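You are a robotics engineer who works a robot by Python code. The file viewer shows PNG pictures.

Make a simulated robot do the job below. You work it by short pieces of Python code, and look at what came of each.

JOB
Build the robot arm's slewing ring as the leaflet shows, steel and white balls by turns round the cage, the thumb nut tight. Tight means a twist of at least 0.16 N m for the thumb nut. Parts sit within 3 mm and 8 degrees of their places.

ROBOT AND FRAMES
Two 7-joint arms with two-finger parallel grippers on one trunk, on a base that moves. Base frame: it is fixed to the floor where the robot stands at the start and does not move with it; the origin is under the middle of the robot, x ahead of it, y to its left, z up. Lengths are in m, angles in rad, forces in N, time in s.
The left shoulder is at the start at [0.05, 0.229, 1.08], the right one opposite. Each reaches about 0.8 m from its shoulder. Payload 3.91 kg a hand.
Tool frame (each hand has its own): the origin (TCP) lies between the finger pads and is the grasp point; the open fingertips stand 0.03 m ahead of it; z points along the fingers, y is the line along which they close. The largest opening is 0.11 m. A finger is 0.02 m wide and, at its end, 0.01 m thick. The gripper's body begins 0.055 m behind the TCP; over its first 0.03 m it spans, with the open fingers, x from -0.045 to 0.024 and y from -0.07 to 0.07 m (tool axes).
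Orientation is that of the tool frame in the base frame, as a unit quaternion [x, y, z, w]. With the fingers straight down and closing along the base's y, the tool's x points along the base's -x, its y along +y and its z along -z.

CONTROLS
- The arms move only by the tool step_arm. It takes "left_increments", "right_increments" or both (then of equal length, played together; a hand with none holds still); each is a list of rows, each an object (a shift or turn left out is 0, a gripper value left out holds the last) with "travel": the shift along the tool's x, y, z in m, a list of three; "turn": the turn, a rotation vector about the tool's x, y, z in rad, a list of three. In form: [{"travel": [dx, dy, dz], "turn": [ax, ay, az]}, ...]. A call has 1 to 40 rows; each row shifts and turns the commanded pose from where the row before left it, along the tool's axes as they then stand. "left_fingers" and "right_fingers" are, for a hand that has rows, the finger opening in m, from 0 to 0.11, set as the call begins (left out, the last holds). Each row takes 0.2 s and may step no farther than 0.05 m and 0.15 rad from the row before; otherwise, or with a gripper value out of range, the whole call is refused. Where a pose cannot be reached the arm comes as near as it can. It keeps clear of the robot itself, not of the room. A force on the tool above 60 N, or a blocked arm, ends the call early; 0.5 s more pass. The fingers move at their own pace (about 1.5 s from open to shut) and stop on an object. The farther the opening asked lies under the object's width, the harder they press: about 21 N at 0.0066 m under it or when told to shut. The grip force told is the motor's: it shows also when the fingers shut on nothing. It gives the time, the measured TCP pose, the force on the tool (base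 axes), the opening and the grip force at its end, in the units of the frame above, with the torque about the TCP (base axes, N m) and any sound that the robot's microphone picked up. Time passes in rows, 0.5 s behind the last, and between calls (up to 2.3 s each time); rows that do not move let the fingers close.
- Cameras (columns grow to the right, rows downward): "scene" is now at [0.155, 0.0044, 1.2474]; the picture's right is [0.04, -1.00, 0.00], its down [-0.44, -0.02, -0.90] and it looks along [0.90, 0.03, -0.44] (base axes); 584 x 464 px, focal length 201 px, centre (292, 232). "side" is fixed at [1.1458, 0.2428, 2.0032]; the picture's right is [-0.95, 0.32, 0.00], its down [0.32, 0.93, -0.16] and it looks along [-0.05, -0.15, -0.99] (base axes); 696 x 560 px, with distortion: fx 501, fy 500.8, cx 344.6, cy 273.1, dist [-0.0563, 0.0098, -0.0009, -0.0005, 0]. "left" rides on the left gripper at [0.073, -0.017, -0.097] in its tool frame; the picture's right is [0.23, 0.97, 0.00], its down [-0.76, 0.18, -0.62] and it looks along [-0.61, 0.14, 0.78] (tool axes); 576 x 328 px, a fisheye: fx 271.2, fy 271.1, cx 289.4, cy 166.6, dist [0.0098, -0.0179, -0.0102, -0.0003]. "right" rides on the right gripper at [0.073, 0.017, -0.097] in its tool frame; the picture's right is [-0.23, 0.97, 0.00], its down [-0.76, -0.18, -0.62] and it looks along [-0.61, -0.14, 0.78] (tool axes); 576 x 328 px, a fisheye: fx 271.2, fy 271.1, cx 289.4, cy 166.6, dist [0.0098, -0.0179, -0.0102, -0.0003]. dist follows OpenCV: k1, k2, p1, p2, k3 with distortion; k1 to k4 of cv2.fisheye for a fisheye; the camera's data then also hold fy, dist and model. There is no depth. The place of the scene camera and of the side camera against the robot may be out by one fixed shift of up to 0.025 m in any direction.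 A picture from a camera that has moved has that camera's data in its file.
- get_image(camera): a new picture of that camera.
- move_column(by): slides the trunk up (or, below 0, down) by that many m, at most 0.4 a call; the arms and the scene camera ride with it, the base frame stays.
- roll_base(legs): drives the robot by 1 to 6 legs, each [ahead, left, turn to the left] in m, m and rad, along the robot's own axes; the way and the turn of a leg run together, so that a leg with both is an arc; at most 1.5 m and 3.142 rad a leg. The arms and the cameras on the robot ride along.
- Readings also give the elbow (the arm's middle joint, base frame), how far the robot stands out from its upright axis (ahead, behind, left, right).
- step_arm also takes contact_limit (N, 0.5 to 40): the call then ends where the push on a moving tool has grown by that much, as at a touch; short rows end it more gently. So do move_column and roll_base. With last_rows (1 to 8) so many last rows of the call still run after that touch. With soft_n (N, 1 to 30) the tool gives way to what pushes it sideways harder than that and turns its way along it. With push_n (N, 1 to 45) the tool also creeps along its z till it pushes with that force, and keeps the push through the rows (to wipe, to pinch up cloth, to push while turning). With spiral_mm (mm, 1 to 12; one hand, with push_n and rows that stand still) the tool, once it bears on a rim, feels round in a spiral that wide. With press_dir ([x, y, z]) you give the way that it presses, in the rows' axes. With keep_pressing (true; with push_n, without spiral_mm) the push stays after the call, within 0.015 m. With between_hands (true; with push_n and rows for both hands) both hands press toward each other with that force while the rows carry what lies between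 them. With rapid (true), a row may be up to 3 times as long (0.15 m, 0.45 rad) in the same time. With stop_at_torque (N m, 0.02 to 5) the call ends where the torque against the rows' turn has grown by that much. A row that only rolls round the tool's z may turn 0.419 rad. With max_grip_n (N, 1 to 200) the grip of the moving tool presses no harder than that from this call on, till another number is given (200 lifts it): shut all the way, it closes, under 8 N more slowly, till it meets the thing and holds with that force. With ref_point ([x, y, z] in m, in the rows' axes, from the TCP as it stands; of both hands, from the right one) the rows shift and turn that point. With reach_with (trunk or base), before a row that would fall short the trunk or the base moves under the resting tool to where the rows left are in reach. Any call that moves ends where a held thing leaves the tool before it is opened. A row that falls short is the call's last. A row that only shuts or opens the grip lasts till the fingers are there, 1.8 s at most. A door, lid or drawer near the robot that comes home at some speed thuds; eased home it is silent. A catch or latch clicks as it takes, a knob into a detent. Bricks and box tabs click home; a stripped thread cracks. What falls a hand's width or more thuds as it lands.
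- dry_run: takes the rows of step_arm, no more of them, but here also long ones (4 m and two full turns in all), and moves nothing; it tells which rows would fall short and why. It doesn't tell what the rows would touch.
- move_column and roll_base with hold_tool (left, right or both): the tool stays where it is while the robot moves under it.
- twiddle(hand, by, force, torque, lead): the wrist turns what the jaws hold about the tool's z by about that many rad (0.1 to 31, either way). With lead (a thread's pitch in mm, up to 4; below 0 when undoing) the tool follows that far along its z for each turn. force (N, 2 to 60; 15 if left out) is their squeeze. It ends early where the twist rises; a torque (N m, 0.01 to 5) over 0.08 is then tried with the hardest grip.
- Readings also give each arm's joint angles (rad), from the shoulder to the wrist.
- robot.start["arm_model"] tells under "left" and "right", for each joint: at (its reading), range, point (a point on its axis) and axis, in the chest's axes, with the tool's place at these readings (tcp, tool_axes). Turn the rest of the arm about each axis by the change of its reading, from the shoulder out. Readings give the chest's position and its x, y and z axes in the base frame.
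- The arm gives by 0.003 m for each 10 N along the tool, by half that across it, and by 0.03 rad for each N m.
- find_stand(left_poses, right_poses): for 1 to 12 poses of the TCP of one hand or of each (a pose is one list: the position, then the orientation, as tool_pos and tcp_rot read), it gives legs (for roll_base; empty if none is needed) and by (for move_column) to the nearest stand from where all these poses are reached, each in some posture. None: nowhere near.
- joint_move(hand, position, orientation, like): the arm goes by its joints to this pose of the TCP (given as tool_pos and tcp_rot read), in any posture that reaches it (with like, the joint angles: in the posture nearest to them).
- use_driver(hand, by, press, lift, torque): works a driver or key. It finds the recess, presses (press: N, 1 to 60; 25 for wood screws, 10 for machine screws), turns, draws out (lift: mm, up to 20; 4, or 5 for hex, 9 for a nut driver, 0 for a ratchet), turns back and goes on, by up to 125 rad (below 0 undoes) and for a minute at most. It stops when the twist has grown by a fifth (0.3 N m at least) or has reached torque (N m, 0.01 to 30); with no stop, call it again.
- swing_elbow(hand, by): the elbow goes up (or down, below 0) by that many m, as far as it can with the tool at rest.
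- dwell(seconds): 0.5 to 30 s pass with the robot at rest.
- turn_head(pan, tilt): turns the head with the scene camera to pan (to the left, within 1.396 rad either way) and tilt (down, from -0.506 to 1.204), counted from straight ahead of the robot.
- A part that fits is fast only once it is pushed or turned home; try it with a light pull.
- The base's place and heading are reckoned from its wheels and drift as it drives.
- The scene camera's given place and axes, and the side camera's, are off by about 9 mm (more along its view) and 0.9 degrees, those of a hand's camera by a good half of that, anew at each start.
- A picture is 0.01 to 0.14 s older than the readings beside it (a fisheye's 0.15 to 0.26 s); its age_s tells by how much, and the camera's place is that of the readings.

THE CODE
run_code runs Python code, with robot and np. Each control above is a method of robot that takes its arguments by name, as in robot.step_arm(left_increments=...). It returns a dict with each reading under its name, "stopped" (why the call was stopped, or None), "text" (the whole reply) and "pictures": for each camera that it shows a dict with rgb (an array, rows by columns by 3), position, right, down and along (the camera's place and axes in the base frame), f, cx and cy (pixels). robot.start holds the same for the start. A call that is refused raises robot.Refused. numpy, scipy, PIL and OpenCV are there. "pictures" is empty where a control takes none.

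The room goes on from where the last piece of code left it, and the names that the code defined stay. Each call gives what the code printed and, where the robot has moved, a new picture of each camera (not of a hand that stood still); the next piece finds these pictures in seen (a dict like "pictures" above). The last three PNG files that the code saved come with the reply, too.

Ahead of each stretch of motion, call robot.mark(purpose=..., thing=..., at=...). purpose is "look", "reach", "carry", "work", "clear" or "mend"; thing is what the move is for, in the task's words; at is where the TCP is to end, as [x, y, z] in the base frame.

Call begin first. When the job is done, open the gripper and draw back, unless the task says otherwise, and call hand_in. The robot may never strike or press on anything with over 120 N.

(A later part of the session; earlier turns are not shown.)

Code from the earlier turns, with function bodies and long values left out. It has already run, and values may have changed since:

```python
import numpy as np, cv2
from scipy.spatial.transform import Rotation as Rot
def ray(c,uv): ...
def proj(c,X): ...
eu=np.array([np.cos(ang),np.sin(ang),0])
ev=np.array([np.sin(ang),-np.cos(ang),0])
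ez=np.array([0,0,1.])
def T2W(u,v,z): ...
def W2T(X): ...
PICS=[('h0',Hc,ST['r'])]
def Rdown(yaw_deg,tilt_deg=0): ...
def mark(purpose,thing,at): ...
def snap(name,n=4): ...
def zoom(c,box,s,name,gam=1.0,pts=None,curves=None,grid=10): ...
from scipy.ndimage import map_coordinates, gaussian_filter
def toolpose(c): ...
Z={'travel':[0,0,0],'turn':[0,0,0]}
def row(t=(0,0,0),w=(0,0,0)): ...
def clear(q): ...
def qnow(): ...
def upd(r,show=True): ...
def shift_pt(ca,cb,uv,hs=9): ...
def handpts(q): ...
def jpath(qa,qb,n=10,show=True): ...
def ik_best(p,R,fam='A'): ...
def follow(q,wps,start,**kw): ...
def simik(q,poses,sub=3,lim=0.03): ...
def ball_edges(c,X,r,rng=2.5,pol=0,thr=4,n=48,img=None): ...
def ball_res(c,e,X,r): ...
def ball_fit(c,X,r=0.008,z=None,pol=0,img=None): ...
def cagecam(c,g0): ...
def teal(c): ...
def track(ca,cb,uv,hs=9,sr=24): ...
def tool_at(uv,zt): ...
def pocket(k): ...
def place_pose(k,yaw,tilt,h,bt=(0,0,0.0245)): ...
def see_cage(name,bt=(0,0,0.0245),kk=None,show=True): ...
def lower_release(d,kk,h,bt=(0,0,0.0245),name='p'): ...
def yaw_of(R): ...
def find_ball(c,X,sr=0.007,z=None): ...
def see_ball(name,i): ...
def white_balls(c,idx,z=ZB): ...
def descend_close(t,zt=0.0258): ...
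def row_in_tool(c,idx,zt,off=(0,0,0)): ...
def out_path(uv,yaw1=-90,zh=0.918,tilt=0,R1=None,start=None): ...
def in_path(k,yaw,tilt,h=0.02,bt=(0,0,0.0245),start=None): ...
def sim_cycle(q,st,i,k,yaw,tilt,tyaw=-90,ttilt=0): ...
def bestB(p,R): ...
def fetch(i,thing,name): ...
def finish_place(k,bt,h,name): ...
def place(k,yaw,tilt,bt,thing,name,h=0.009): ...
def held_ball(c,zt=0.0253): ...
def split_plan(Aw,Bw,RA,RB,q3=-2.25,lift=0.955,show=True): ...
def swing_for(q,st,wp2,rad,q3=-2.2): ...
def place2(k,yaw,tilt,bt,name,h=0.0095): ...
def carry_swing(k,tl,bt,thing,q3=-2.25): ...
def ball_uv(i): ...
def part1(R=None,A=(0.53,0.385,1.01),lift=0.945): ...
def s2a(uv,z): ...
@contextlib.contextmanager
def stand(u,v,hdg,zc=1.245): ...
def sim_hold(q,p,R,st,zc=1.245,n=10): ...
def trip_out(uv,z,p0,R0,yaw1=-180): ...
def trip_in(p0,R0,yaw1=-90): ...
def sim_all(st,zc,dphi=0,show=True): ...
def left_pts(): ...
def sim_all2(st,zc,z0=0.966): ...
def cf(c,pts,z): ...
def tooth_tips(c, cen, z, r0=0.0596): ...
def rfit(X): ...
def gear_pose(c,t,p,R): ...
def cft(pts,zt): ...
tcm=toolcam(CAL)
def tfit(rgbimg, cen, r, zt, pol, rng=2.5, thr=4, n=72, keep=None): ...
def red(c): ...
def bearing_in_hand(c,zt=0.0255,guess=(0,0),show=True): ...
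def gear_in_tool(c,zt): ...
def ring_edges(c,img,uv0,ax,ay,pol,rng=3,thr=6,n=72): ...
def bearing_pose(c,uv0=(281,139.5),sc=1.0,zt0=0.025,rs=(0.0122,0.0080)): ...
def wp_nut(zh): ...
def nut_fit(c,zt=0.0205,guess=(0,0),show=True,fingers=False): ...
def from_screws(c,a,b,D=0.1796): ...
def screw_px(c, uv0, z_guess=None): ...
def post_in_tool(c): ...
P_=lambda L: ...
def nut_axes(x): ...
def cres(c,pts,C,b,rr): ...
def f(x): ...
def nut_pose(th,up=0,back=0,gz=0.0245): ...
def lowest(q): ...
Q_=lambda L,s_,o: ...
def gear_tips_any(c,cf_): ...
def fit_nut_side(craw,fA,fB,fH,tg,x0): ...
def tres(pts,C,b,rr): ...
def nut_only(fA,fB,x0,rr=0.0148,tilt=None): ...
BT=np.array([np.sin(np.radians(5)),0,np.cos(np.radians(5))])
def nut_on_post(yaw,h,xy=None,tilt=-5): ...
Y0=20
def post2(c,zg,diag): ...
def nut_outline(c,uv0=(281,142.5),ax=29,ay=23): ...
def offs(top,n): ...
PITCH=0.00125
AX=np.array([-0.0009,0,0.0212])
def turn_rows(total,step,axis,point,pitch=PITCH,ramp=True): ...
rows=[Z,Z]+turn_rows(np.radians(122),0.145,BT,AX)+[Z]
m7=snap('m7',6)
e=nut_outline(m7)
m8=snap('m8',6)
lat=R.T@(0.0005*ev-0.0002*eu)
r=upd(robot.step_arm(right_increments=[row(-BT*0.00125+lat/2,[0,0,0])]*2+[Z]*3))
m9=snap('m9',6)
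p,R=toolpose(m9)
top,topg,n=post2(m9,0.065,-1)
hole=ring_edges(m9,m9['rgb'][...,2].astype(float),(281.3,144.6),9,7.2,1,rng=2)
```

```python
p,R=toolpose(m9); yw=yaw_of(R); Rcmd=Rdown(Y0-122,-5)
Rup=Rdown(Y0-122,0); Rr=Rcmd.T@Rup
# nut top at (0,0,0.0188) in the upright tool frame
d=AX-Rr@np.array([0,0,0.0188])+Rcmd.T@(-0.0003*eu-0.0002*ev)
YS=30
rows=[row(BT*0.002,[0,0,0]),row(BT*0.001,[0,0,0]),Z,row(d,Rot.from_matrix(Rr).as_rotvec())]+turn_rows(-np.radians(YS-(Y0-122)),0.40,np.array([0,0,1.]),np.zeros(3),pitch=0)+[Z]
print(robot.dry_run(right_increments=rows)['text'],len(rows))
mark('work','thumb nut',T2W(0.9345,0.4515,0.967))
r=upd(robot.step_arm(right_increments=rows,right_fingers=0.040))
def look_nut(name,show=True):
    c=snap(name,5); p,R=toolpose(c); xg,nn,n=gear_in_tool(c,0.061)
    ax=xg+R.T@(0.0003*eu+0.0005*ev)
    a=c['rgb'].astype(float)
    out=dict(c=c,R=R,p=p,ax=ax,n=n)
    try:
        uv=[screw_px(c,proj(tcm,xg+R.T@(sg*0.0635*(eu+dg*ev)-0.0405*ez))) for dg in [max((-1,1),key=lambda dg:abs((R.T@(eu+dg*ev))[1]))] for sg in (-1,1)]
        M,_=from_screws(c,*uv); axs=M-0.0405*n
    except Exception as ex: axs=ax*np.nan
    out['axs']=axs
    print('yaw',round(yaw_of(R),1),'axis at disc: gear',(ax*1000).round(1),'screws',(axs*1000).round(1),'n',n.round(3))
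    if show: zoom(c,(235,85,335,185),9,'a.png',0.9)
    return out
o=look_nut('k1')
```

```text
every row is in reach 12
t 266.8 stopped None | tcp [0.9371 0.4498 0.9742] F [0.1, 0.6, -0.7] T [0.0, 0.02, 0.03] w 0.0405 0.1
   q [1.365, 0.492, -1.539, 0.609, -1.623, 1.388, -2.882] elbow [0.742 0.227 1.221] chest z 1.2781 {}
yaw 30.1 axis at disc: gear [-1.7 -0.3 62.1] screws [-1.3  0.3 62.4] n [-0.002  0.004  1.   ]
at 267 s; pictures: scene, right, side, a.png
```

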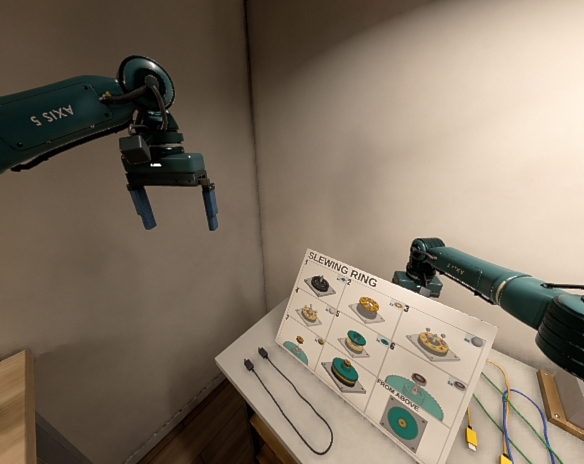

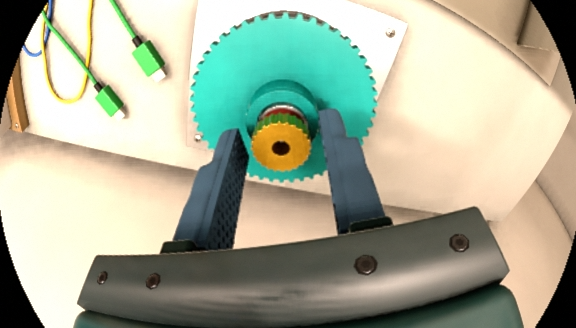

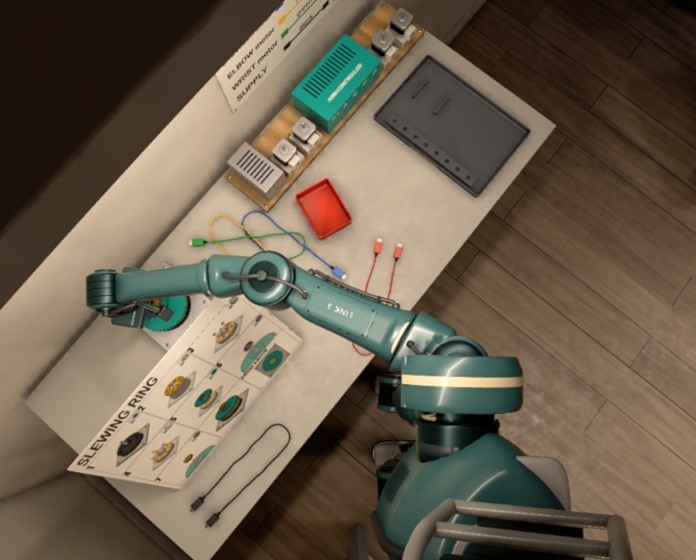

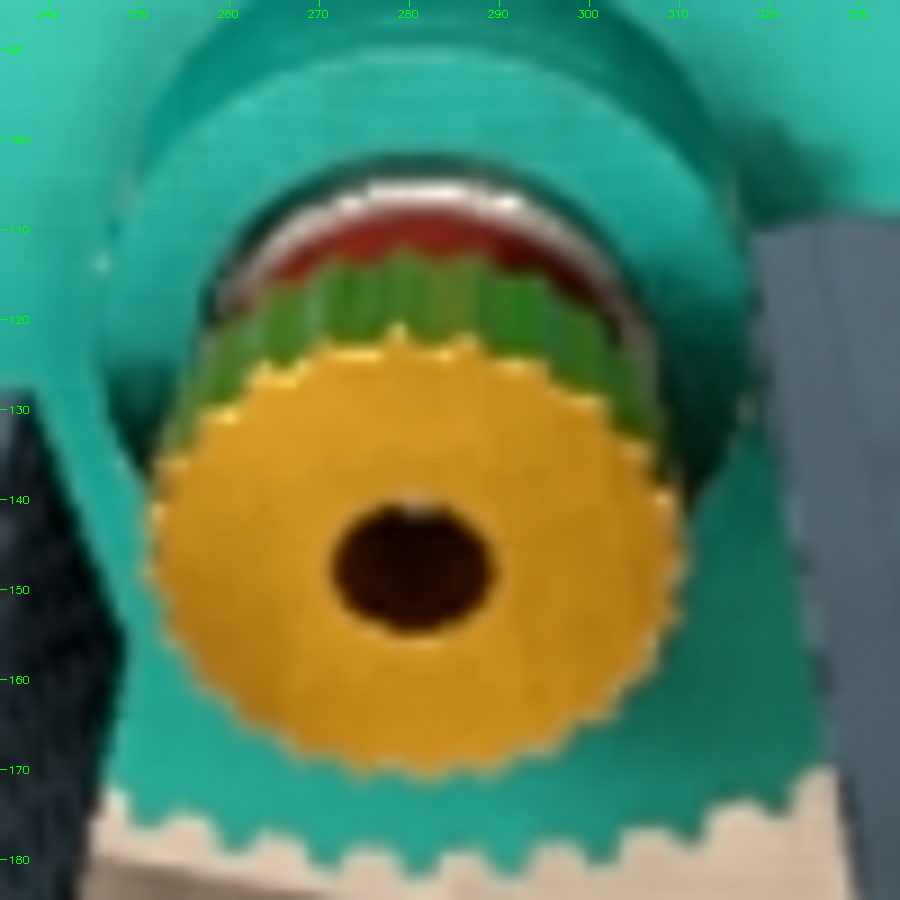

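```python
EZ=np.array([0,0,1.])
def stroke(total,step=0.3,tq=0.1,pitch=PITCH,pre=None,grip=12):
    if pre is not None: robot.step_arm(right_increments=[row(pre,[0,0,0]),Z],right_fingers=0.0,max_grip_n=grip) if False else None
    rows=turn_rows(total,step,EZ,np.zeros(3),pitch)
    d=robot.dry_run(right_increments=rows)['text']; assert 'every row is in reach' in d,d
    return upd(robot.step_arm(right_increments=rows,stop_at_torque=tq))
rows=turn_rows(5.55,0.3,EZ,np.zeros(3)); print(robot.dry_run(right_increments=[row([-0.0011,0,0],[0,0,0])]+rows)['text'])
r=upd(robot.step_arm(right_increments=[row([-0.0011,0,0],[0,0,0])]+[Z]*5,right_fingers=0.0,max_grip_n=12))
o=look_nut('k2',False)
```

```text
every row is in reach
t 268.1 stopped None | tcp [0.9364 0.4526 0.9729] F [0.0, -2.1, -0.1] T [-0.03, -0.01, 0.05] w 0.0291 11.8
   q [1.365, 0.48, -1.539, 0.583, -1.623, 1.388, -2.897] elbow [0.745 0.227 1.221] chest z 1.2781 {'right_mean force': [-0.22, -0.98, 0.18]}
yaw 30.2 axis at disc: gear [ 0.   0.  61.8] screws [ 0.9  0.1 62.4] n [-0.003  0.006  1.   ]
at 268 s; pictures: scene, right, side
```

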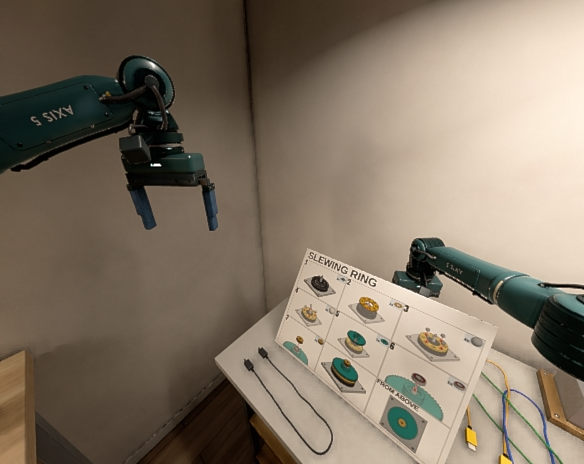

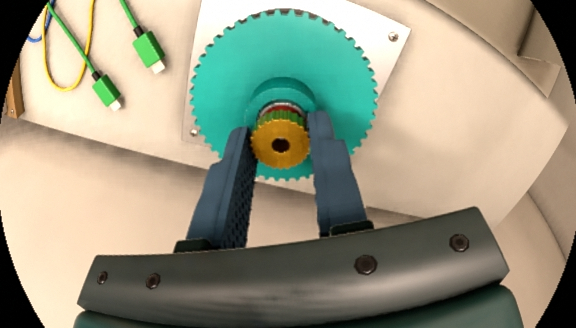

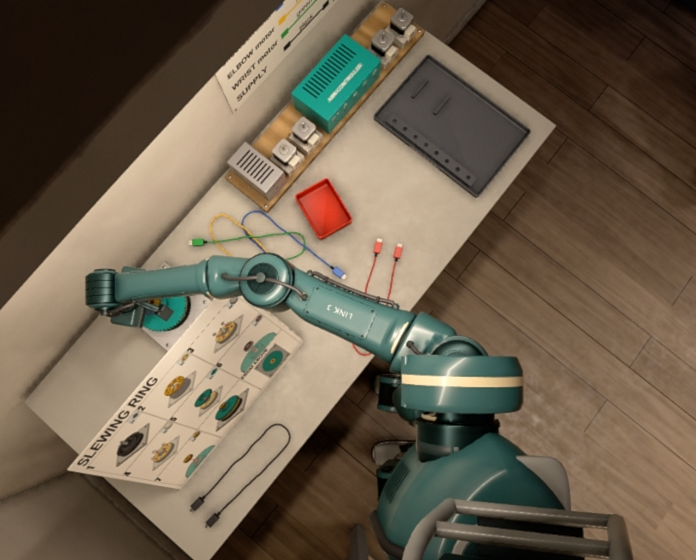

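```python
r=stroke(5.55,0.3,0.1)
o=look_nut('k3'); print(clear(qnow()))
```

```text
t 272.5 stopped None | tcp [0.9373 0.4514 0.9725] F [0.4, -0.2, -0.3] T [0.0, 0.02, 0.06] w 0.0287 10.8
   q [1.34, 0.48, -1.464, 0.581, -1.681, 1.405, 2.649] elbow [0.749 0.227 1.216] chest z 1.2781 {}
yaw 72.1 axis at disc: gear [ 0.1 -0.4 60.7] screws [-0.2 -0.8 61.8] n [-0.002 -0.003  1.   ]
(np.float64(0.05931565303635091), np.float64(0.0899423195776218), np.float64(0.5340630115093906))
at 272 s; pictures: scene, right, side, a.png
```

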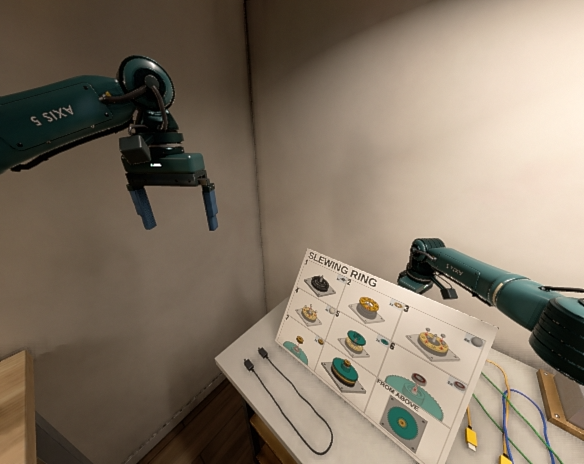

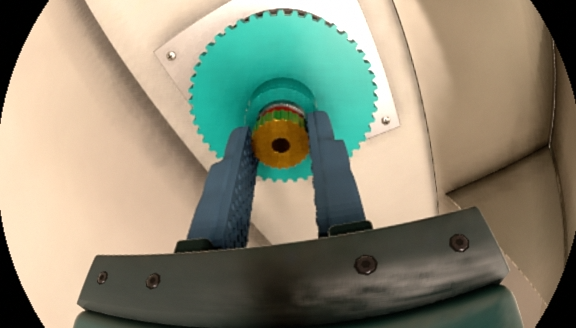

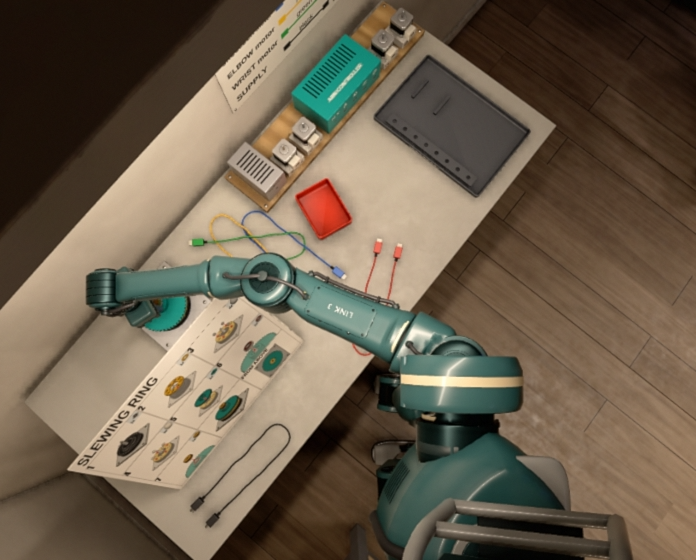

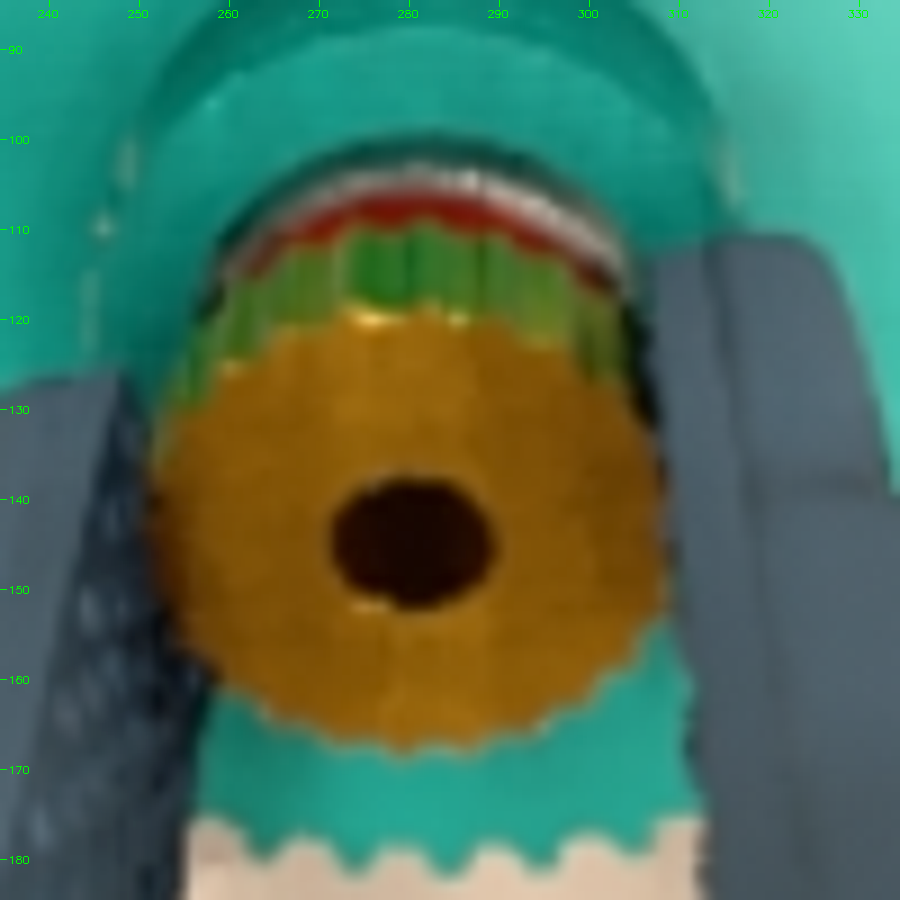

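```python
def wind_back(total,pre=(0,0,0)):
    rows=[Z]+turn_rows(-total,0.41,EZ,np.zeros(3),pitch=0)
    if np.any(pre): rows.append(row(pre,[0,0,0]))
    d=robot.dry_run(right_increments=rows)['text']; assert 'every row is in reach' in d,d
    return upd(robot.step_arm(right_increments=rows,right_fingers=0.039))
def nut_height(o):
    c=o['c']; best=None
    G=c['rgb'][...,0].astype(float)
    g=gaussian_filter(G,3); y0,x0=np.unravel_index(g[130:160,268:294].argmin(),(30,26))
    hole=ring_edges(c,G,(268+x0,130+y0),9,7.4,1,rng=2.5); uv=cv2.fitEllipse(hole.astype(np.float32))[0]
    out=[]
    for ax in (o['ax'],o['axs']):
        d=ray(tcm,uv); A=np.c_[d,-o['n']]; s_=np.linalg.lstsq(A,ax-tcm['position'],rcond=None)[0]; out.append(-s_[1])
    print('hole px',np.round(uv,2),'nut top above disc mm',np.round(np.array(out)*1000,2)); return out
r=wind_back(5.55); o=look_nut('k4'); nut_height(o); print(clear(qnow()))
for nm in ('k1','k2','k3'):
    c=[x[1] for x in PICS if x[0]==nm][-1]; p,R=toolpose(c); xg,nn,n=gear_in_tool(c,0.061); ax=xg+R.T@(0.0003*eu+0.0005*ev); nut_height(dict(c=c,ax=ax,axs=ax,n=n))
```

```text
t 276.3 stopped None | tcp [0.934  0.451  0.9722] F [-0.3, -0.2, -0.5] T [0.0, 0.0, 0.01] w 0.039 0.1
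   q [1.356, 0.499, -1.529, 0.616, -1.635, 1.382, -2.883] elbow [0.739 0.228 1.217] chest z 1.2781 {}
yaw 30.1 axis at disc: gear [-1.   0.4 59.6] screws [-1.7  0.2 61.1] n [0.    0.006 1.   ]
hole px [281.44 147.81] nut top above disc mm [40.93 41.44]
(np.float64(0.06137135095743887), np.float64(0.05856496954373919), np.float64(0.5262417969753735))
hole px [280.34 147.78] nut top above disc mm [42.3 42.3]
hole px [280.13 144.86] nut top above disc mm [41.99 41.99]
hole px [280.32 144.92] nut top above disc mm [40.99 40.99]
at 276 s; pictures: scene, right, side, a.png
```

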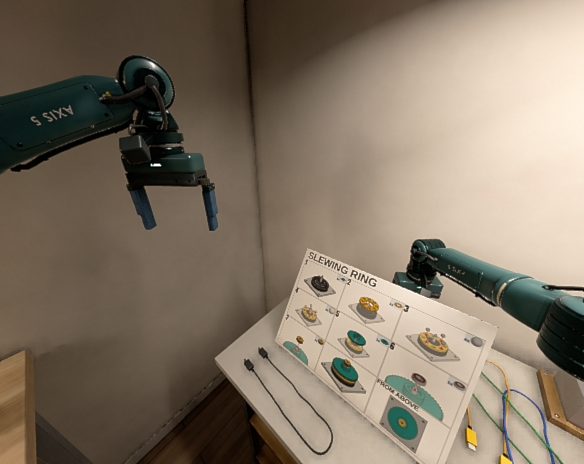

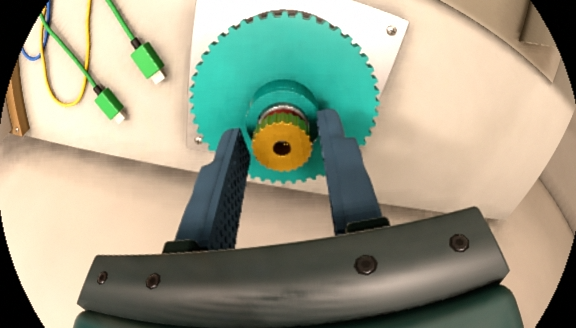

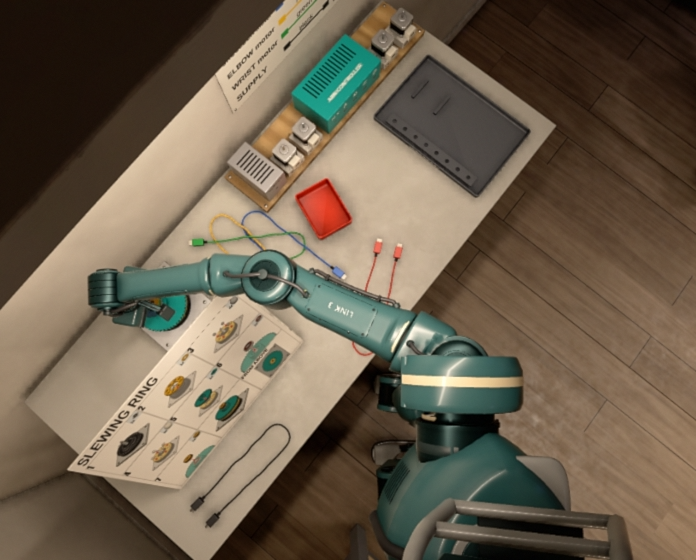

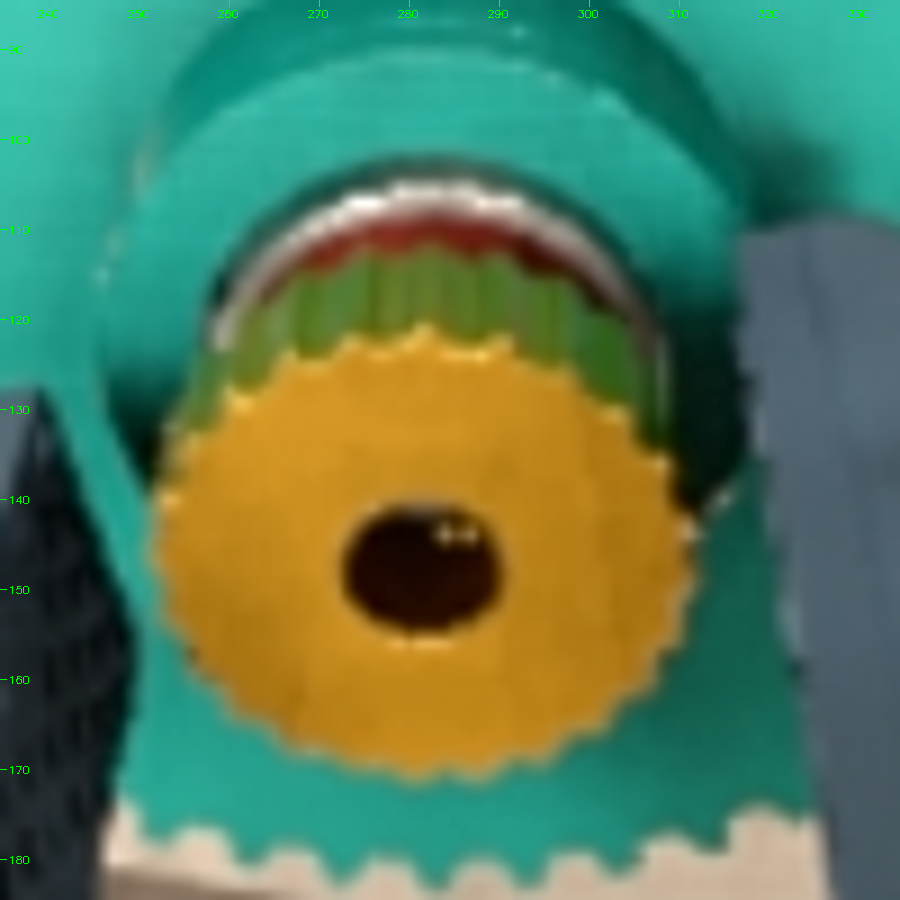

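```python
r=upd(robot.step_arm(right_increments=[Z],right_fingers=0.0,max_grip_n=12))
r=stroke(5.55,0.3,0.1)
o=look_nut('k5'); nut_height(o); print(clear(qnow()))
```

```text
t 277.3 stopped None | tcp [0.9346 0.4503 0.9721] F [-0.1, 0.3, -0.3] T [0.01, 0.0, 0.02] w 0.0293 11.9
   q [1.356, 0.497, -1.527, 0.616, -1.635, 1.382, -2.875] elbow [0.739 0.228 1.217] chest z 1.2781 {'right_mean force': [0.28, 0.54, -0.19]}
t 281.7 stopped None | tcp [0.934  0.4499 0.9714] F [-1.8, 3.2, 0.4] T [0.11, 0.05, 0.05] w 0.0292 12.3
   q [1.332, 0.487, -1.447, 0.593, -1.698, 1.405, 2.66] elbow [0.746 0.226 1.211] chest z 1.2781 {}
yaw 71.6 axis at disc: gear [-2.  -0.3 58.7] screws [-2.2 -0.7 59.7] n [-0.001 -0.001  1.   ]
hole px [281.32 148.32] nut top above disc mm [38.99 39.52]
(np.float64(0.057983895605648414), np.float64(0.08949281165258438), np.float64(0.5336849757166627))
at 282 s; pictures: scene, right, side, a.png
```

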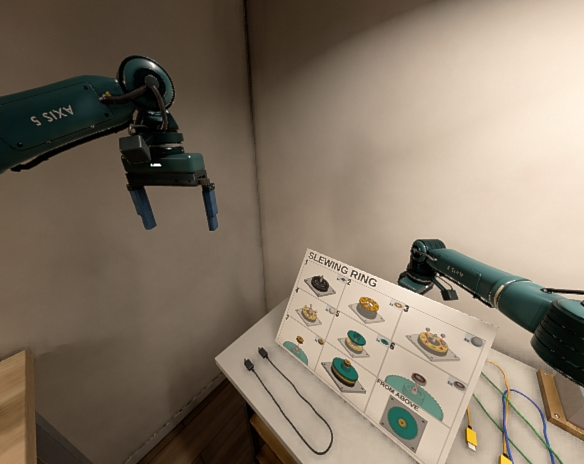

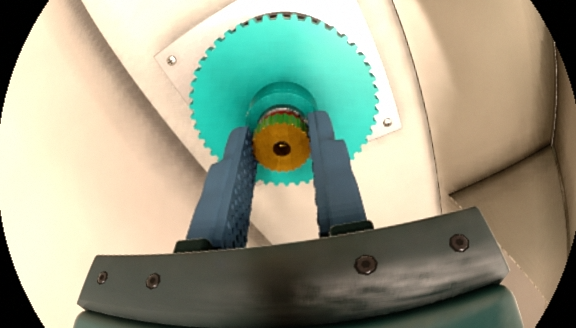

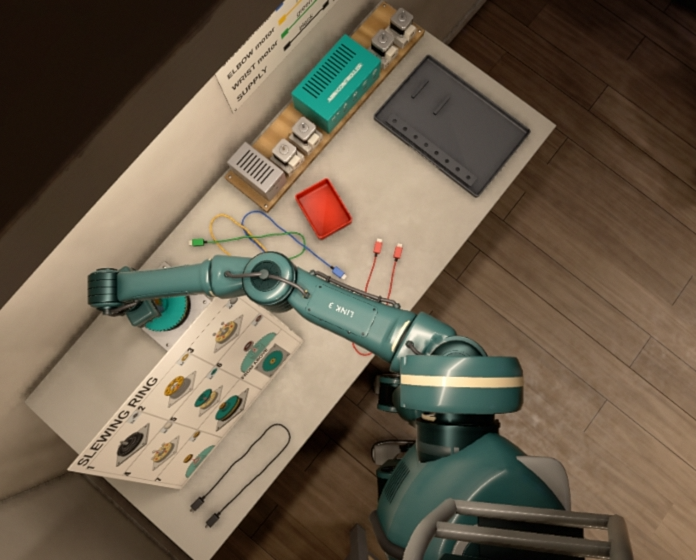

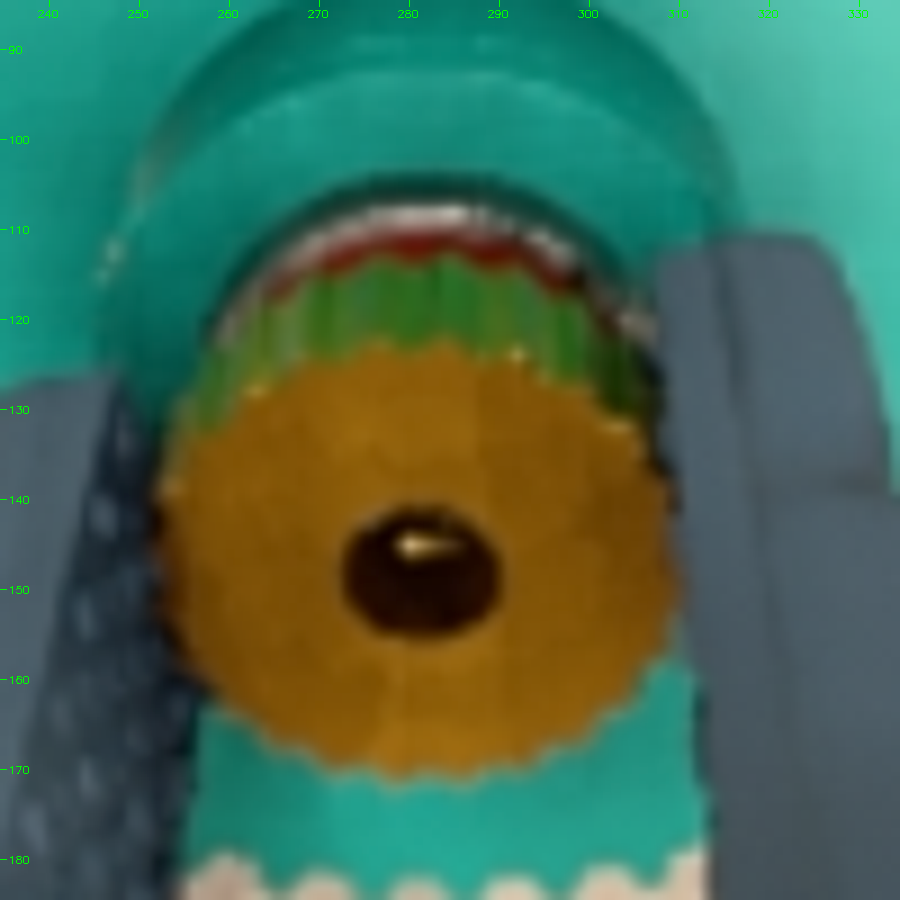

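```python
r=wind_back(5.55); o=look_nut('k6',False); nut_height(o)
ax=0.5*(o['ax']+o['axs']); pre=np.clip(ax[:2]*0.5,-0.001,0.001)
rows=[row([pre[0],pre[1],0],[0,0,0])]+[Z]*4 if np.abs(ax[:2]).max()>0.0012 else [Z]
r=upd(robot.step_arm(right_increments=rows,right_fingers=0.0,max_grip_n=12))
assert r['right_grip_width']>0.027 and r['right_grip_force']>8
r=stroke(5.55,0.23,0.08)
o=look_nut('k7'); nut_height(o); print(clear(qnow()))
```

```text
t 285.6 stopped None | tcp [0.9354 0.4516 0.9712] F [0.2, -0.7, -0.2] T [-0.02, 0.0, 0.02] w 0.0392 0.0
   q [1.353, 0.494, -1.522, 0.607, -1.642, 1.379, -2.883] elbow [0.744 0.228 1.218] chest z 1.2781 {}
yaw 30.1 axis at disc: gear [ 0.3 -0.2 58.2] screws [ 1.1 -0.7 58.6] n [0.006 0.005 1.   ]
hole px [280.41 145.78] nut top above disc mm [39.14 40.33]
t 286.5 stopped None | tcp [0.9356 0.4532 0.9701] F [1.2, -0.4, -0.5] T [0.01, 0.0, -0.04] w 0.0289 12.1
   q [1.353, 0.478, -1.517, 0.574, -1.637, 1.386, -2.897] elbow [0.748 0.226 1.219] chest z 1.2781 {'right_mean force': [0.09, -0.12, 0.0]}
t 292.1 stopped None | tcp [0.9364 0.4523 0.9684] F [-3.5, 1.5, -0.6] T [0.0, -0.01, 0.02] w 0.0287 11.0
   q [1.328, 0.478, -1.438, 0.578, -1.707, 1.408, 2.655] elbow [0.747 0.224 1.214] chest z 1.2781 {}
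yaw 71.6 axis at disc: gear [-1.3 -0.3 58. ] screws [-0.5 -0.9 56.8] n [-0.005 -0.002  1.   ]
hole px [280.97 147.88] nut top above disc mm [39.13 38.89]
(np.float64(0.05650989290035802), np.float64(0.09026481977654623), np.float64(0.5340105993826402))
at 292 s; pictures: scene, side, a.png
```

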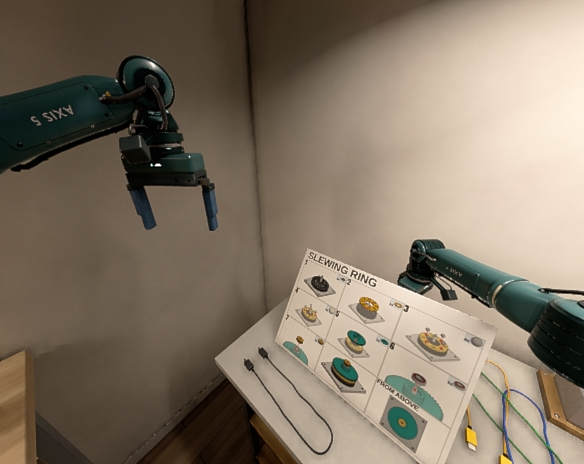

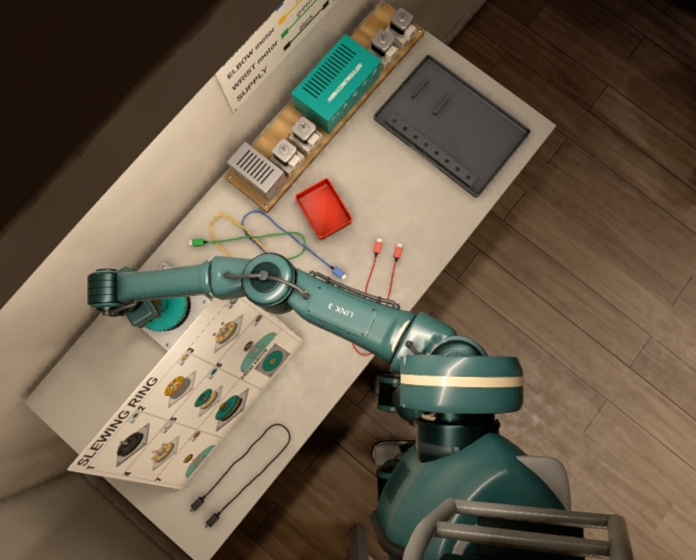

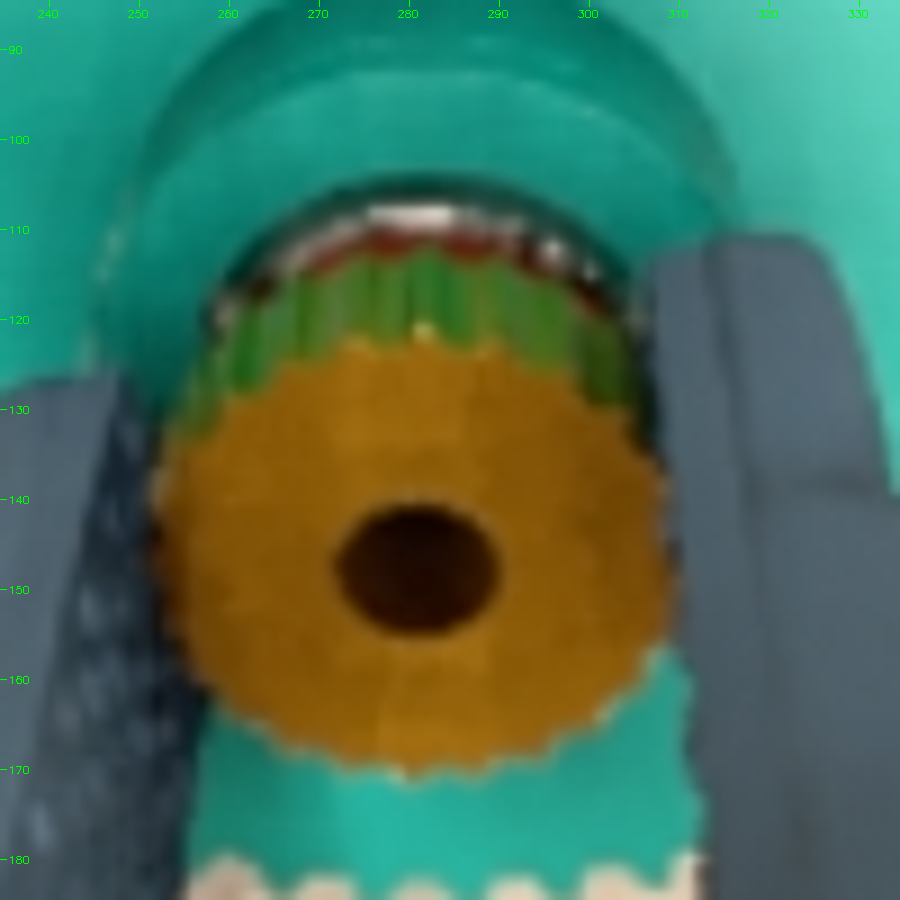

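```python
r=wind_back(5.55); o=look_nut('k8',False); nut_height(o)
ax=0.5*(o['ax']+o['axs']); pre=np.clip(ax[:2]*0.4,-0.001,0.001)
rows=[row([pre[0],pre[1],0],[0,0,0])]+[Z]*4 if np.abs(ax[:2]).max()>0.0016 else [Z]
r=upd(robot.step_arm(right_increments=rows,right_fingers=0.0,max_grip_n=15))
assert r['right_grip_width']>0.027 and r['right_grip_force']>8
r=stroke(5.55,0.2,0.08)
o=look_nut('k9'); nut_height(o); print(clear(qnow()))
```

```text
t 295.9 stopped None | tcp [0.9363 0.4532 0.9696] F [-0.4, -0.3, -0.4] T [0.0, -0.01, 0.02] w 0.0389 0.1
   q [1.349, 0.483, -1.511, 0.585, -1.641, 1.382, -2.896] elbow [0.747 0.226 1.221] chest z 1.2781 {}
yaw 29.7 axis at disc: gear [-0.6 -0.1 58.1] screws [-1.1  0.1 59. ] n [ 0.002 -0.001  1.   ]
hole px [280.98 146.26] nut top above disc mm [38.44 38.72]
t 297.1 stopped None | tcp [0.9366 0.4529 0.9696] F [-0.1, -0.3, -0.2] T [0.01, 0.01, -0.06] w 0.0292 12.4
   q [1.351, 0.483, -1.517, 0.59, -1.646, 1.382, -2.887] elbow [0.747 0.226 1.221] chest z 1.2781 {'right_mean force': [-0.1, 0.06, 0.03]}
t 303.3 stopped None | tcp [0.9359 0.4516 0.9708] F [3.0, -0.9, -2.3] T [-0.03, -0.04, 0.0] w 0.0292 12.4
   q [1.326, 0.485, -1.431, 0.597, -1.716, 1.407, 2.669] elbow [0.746 0.227 1.212] chest z 1.2779 {}
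yaw 71.4 axis at disc: gear [-0.4 -0.3 57.6] screws [ 0.2 -0.9 56.1] n [-0.     0.002  1.   ]
hole px [280.42 145.11] nut top above disc mm [37.3 36.4]
(np.float64(0.056077681748067106), np.float64(0.08958050942399405), np.float64(0.5333196122221747))
at 303 s; pictures: scene, side, a.png
```

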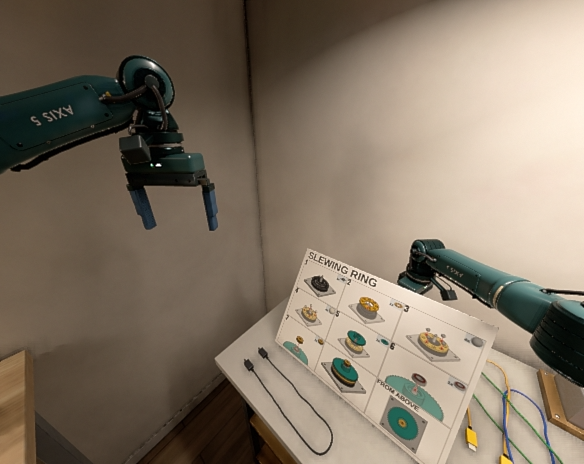

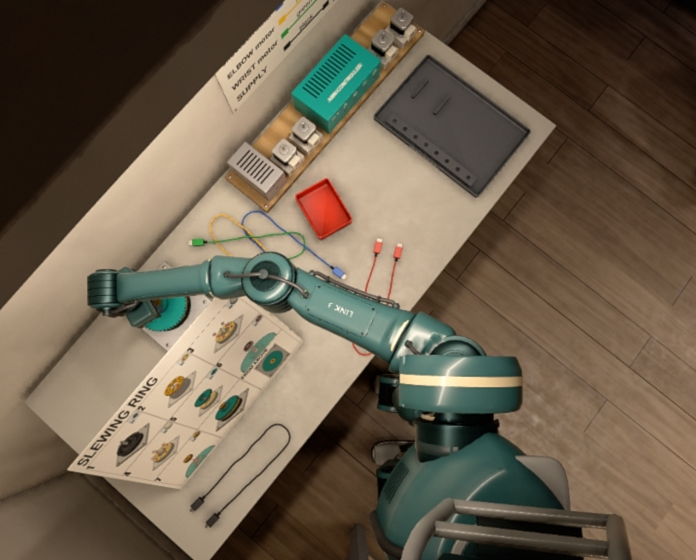

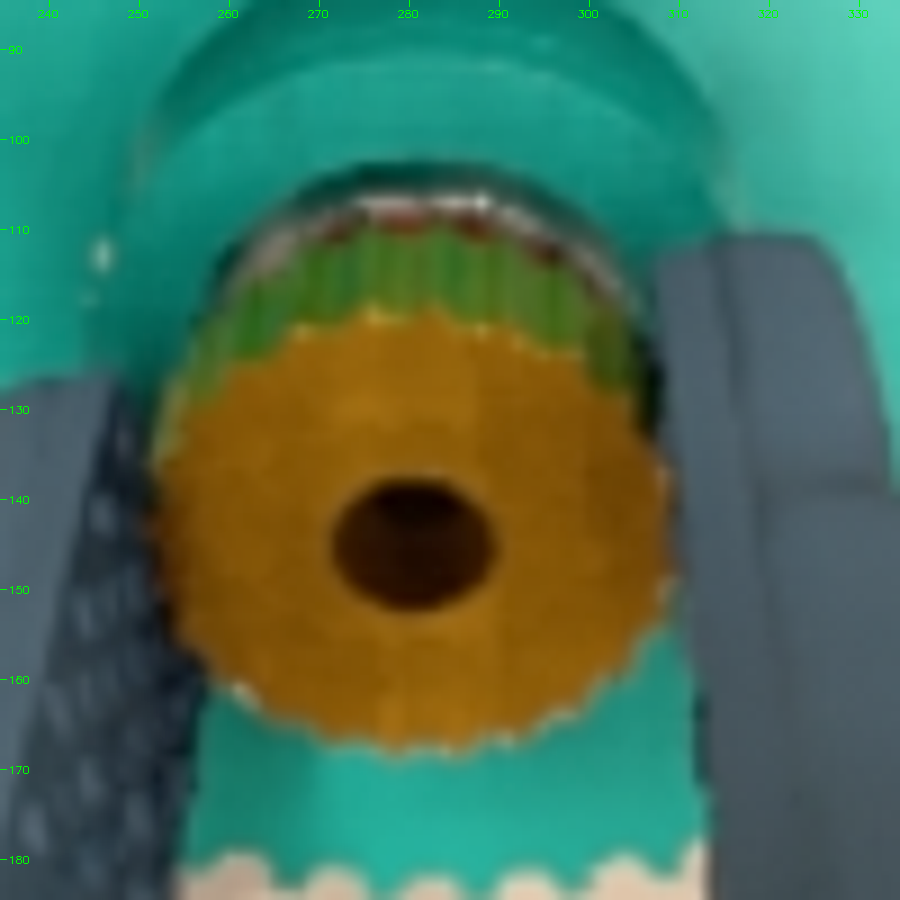

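```python
r=wind_back(5.55); o=look_nut('k10',False); nut_height(o)
ax=0.5*(o['ax']+o['axs']); pre=np.clip(ax[:2]*0.4,-0.001,0.001)
rows=[row([pre[0],pre[1],0],[0,0,0])]+[Z]*4 if np.abs(ax[:2]).max()>0.0016 else [Z]
r=upd(robot.step_arm(right_increments=rows,right_fingers=0.0,max_grip_n=200))
assert r['right_grip_width']>0.027 and r['right_grip_force']>8
r=stroke(5.55,0.15,0.08)
o=look_nut('k11'); nut_height(o); print(clear(qnow()))
```

```text
t 307.2 stopped None | tcp [0.9351 0.4513 0.9717] F [0.1, 0.0, -0.3] T [-0.01, 0.01, 0.0] w 0.0393 0.0
   q [1.354, 0.483, -1.513, 0.586, -1.644, 1.389, -2.89] elbow [0.745 0.227 1.218] chest z 1.2786 {}
yaw 29.8 axis at disc: gear [ 0.3 -0.5 60.5] screws [ 1.3 -0.5 61.1] n [-0.001  0.003  1.   ]
hole px [279.28 141.39] nut top above disc mm [37.76 39.72]
t 307.7 stopped None | tcp [0.9356 0.4511 0.9712] F [-0.3, 0.8, 0.4] T [-0.01, -0.04, 0.02] w 0.029 21.1
   q [1.353, 0.482, -1.513, 0.585, -1.644, 1.389, -2.89] elbow [0.745 0.227 1.218] chest z 1.2786 {'right_mean force': [-0.45, 0.36, 0.06]}
t 309.8 stopped stopped in row 8 (right hand): the torque grew by the amount asked; the commanded pose is now the measured one | tcp [0.9348 0.4529 0.9703] F [0.3, -0.2, 0.3] T [0.02, -0.03, -0.13] w 0.0283 21.1
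   q [1.349, 0.485, -1.504, 0.593, -1.656, 1.389, -1.96] elbow [0.746 0.23  1.219] chest z 1.2786 {'stopped in row 8 (right hand)': 'the torque grew by the amount asked; the commanded pose is now the measured one'}
yaw -23.4 axis at disc: gear [ 0.5  0.3 59.5] screws [ 1.2 -0.3 59.9] n [0.007 0.005 1.   ]
hole px [280.26 142.31] nut top above disc mm [37.72 38.88]
(np.float64(0.05998854097131252), np.float64(0.07056460795980758), np.float64(0.5198925159855362))
at 310 s; pictures: scene, right, side, a.png
```

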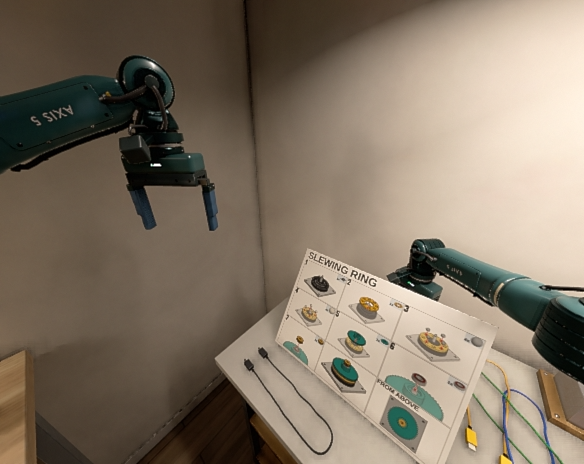

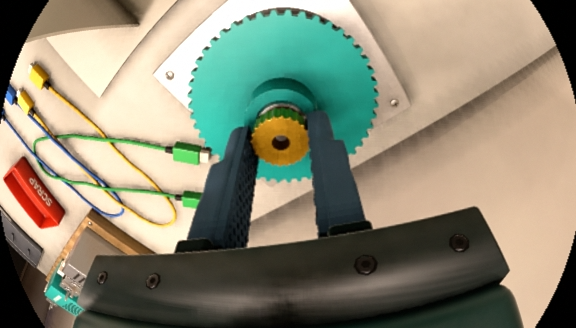

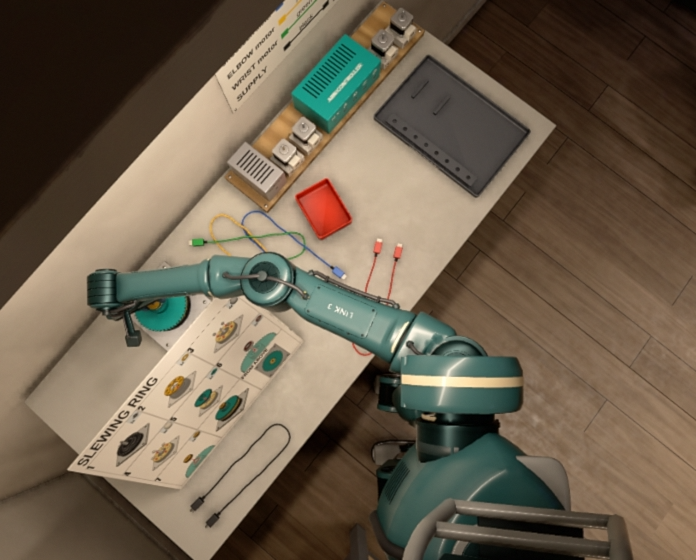

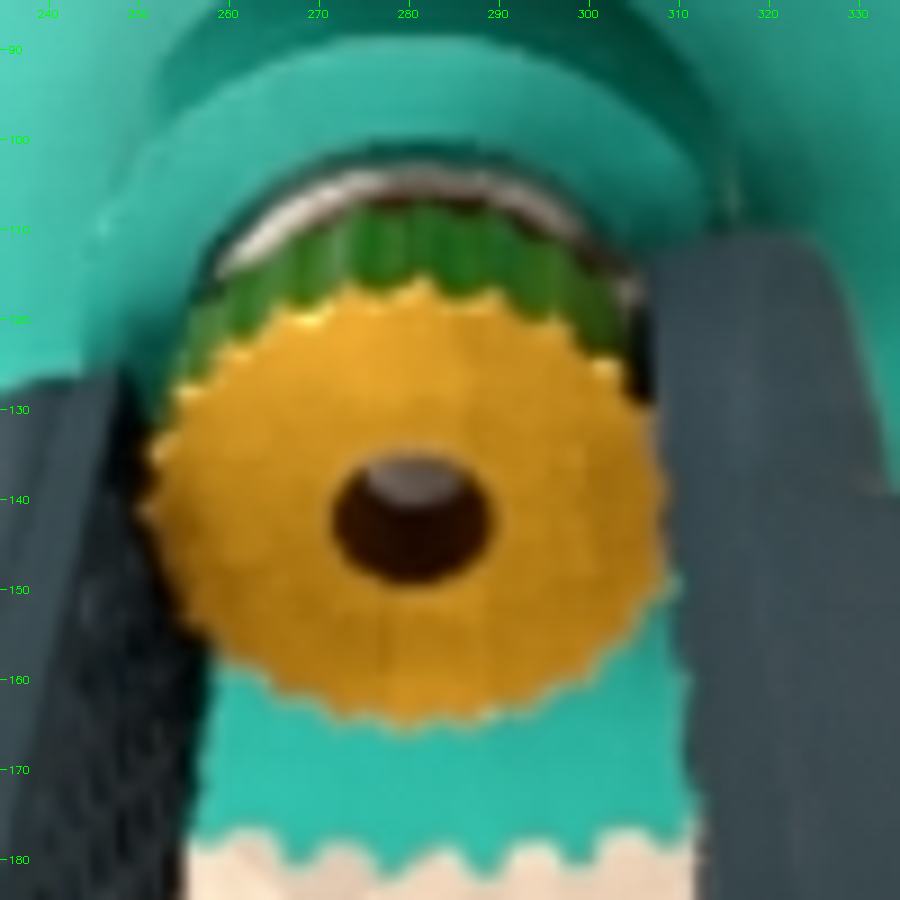

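```python
def tq(n=12):
    out=[]
    for i in range(n):
        d=robot.get_image(camera='left')
        if 'right_wrist_torque' not in d: return None
        out.append(d['right_wrist_torque'])
    return np.mean(out,0).round(3),np.std(out,0).round(3)
print('now',tq())
def nudge(a,n=4,guard=0.42):
    r=upd(robot.step_arm(right_increments=[row([0,0,0],[0,0,a/n])]*n+[Z],stop_at_torque=guard)); print('torque',tq()); return r
r=nudge(0.08); o=look_nut('k12')
```

```text
now None
t 310.9 stopped None | tcp [0.9347 0.453  0.9703] F [-1.8, 0.0, 0.5] T [0.0, 0.15, 0.17] w 0.0283 20.8
   q [1.349, 0.483, -1.503, 0.588, -1.656, 1.389, -1.892] elbow [0.746 0.226 1.219] chest z 1.2786 {}
torque None
yaw -27.5 axis at disc: gear [ 0.5  0.5 59.4] screws [ 1.   0.3 59.9] n [0.007 0.003 1.   ]
at 311 s; pictures: scene, right, side, a.png
```

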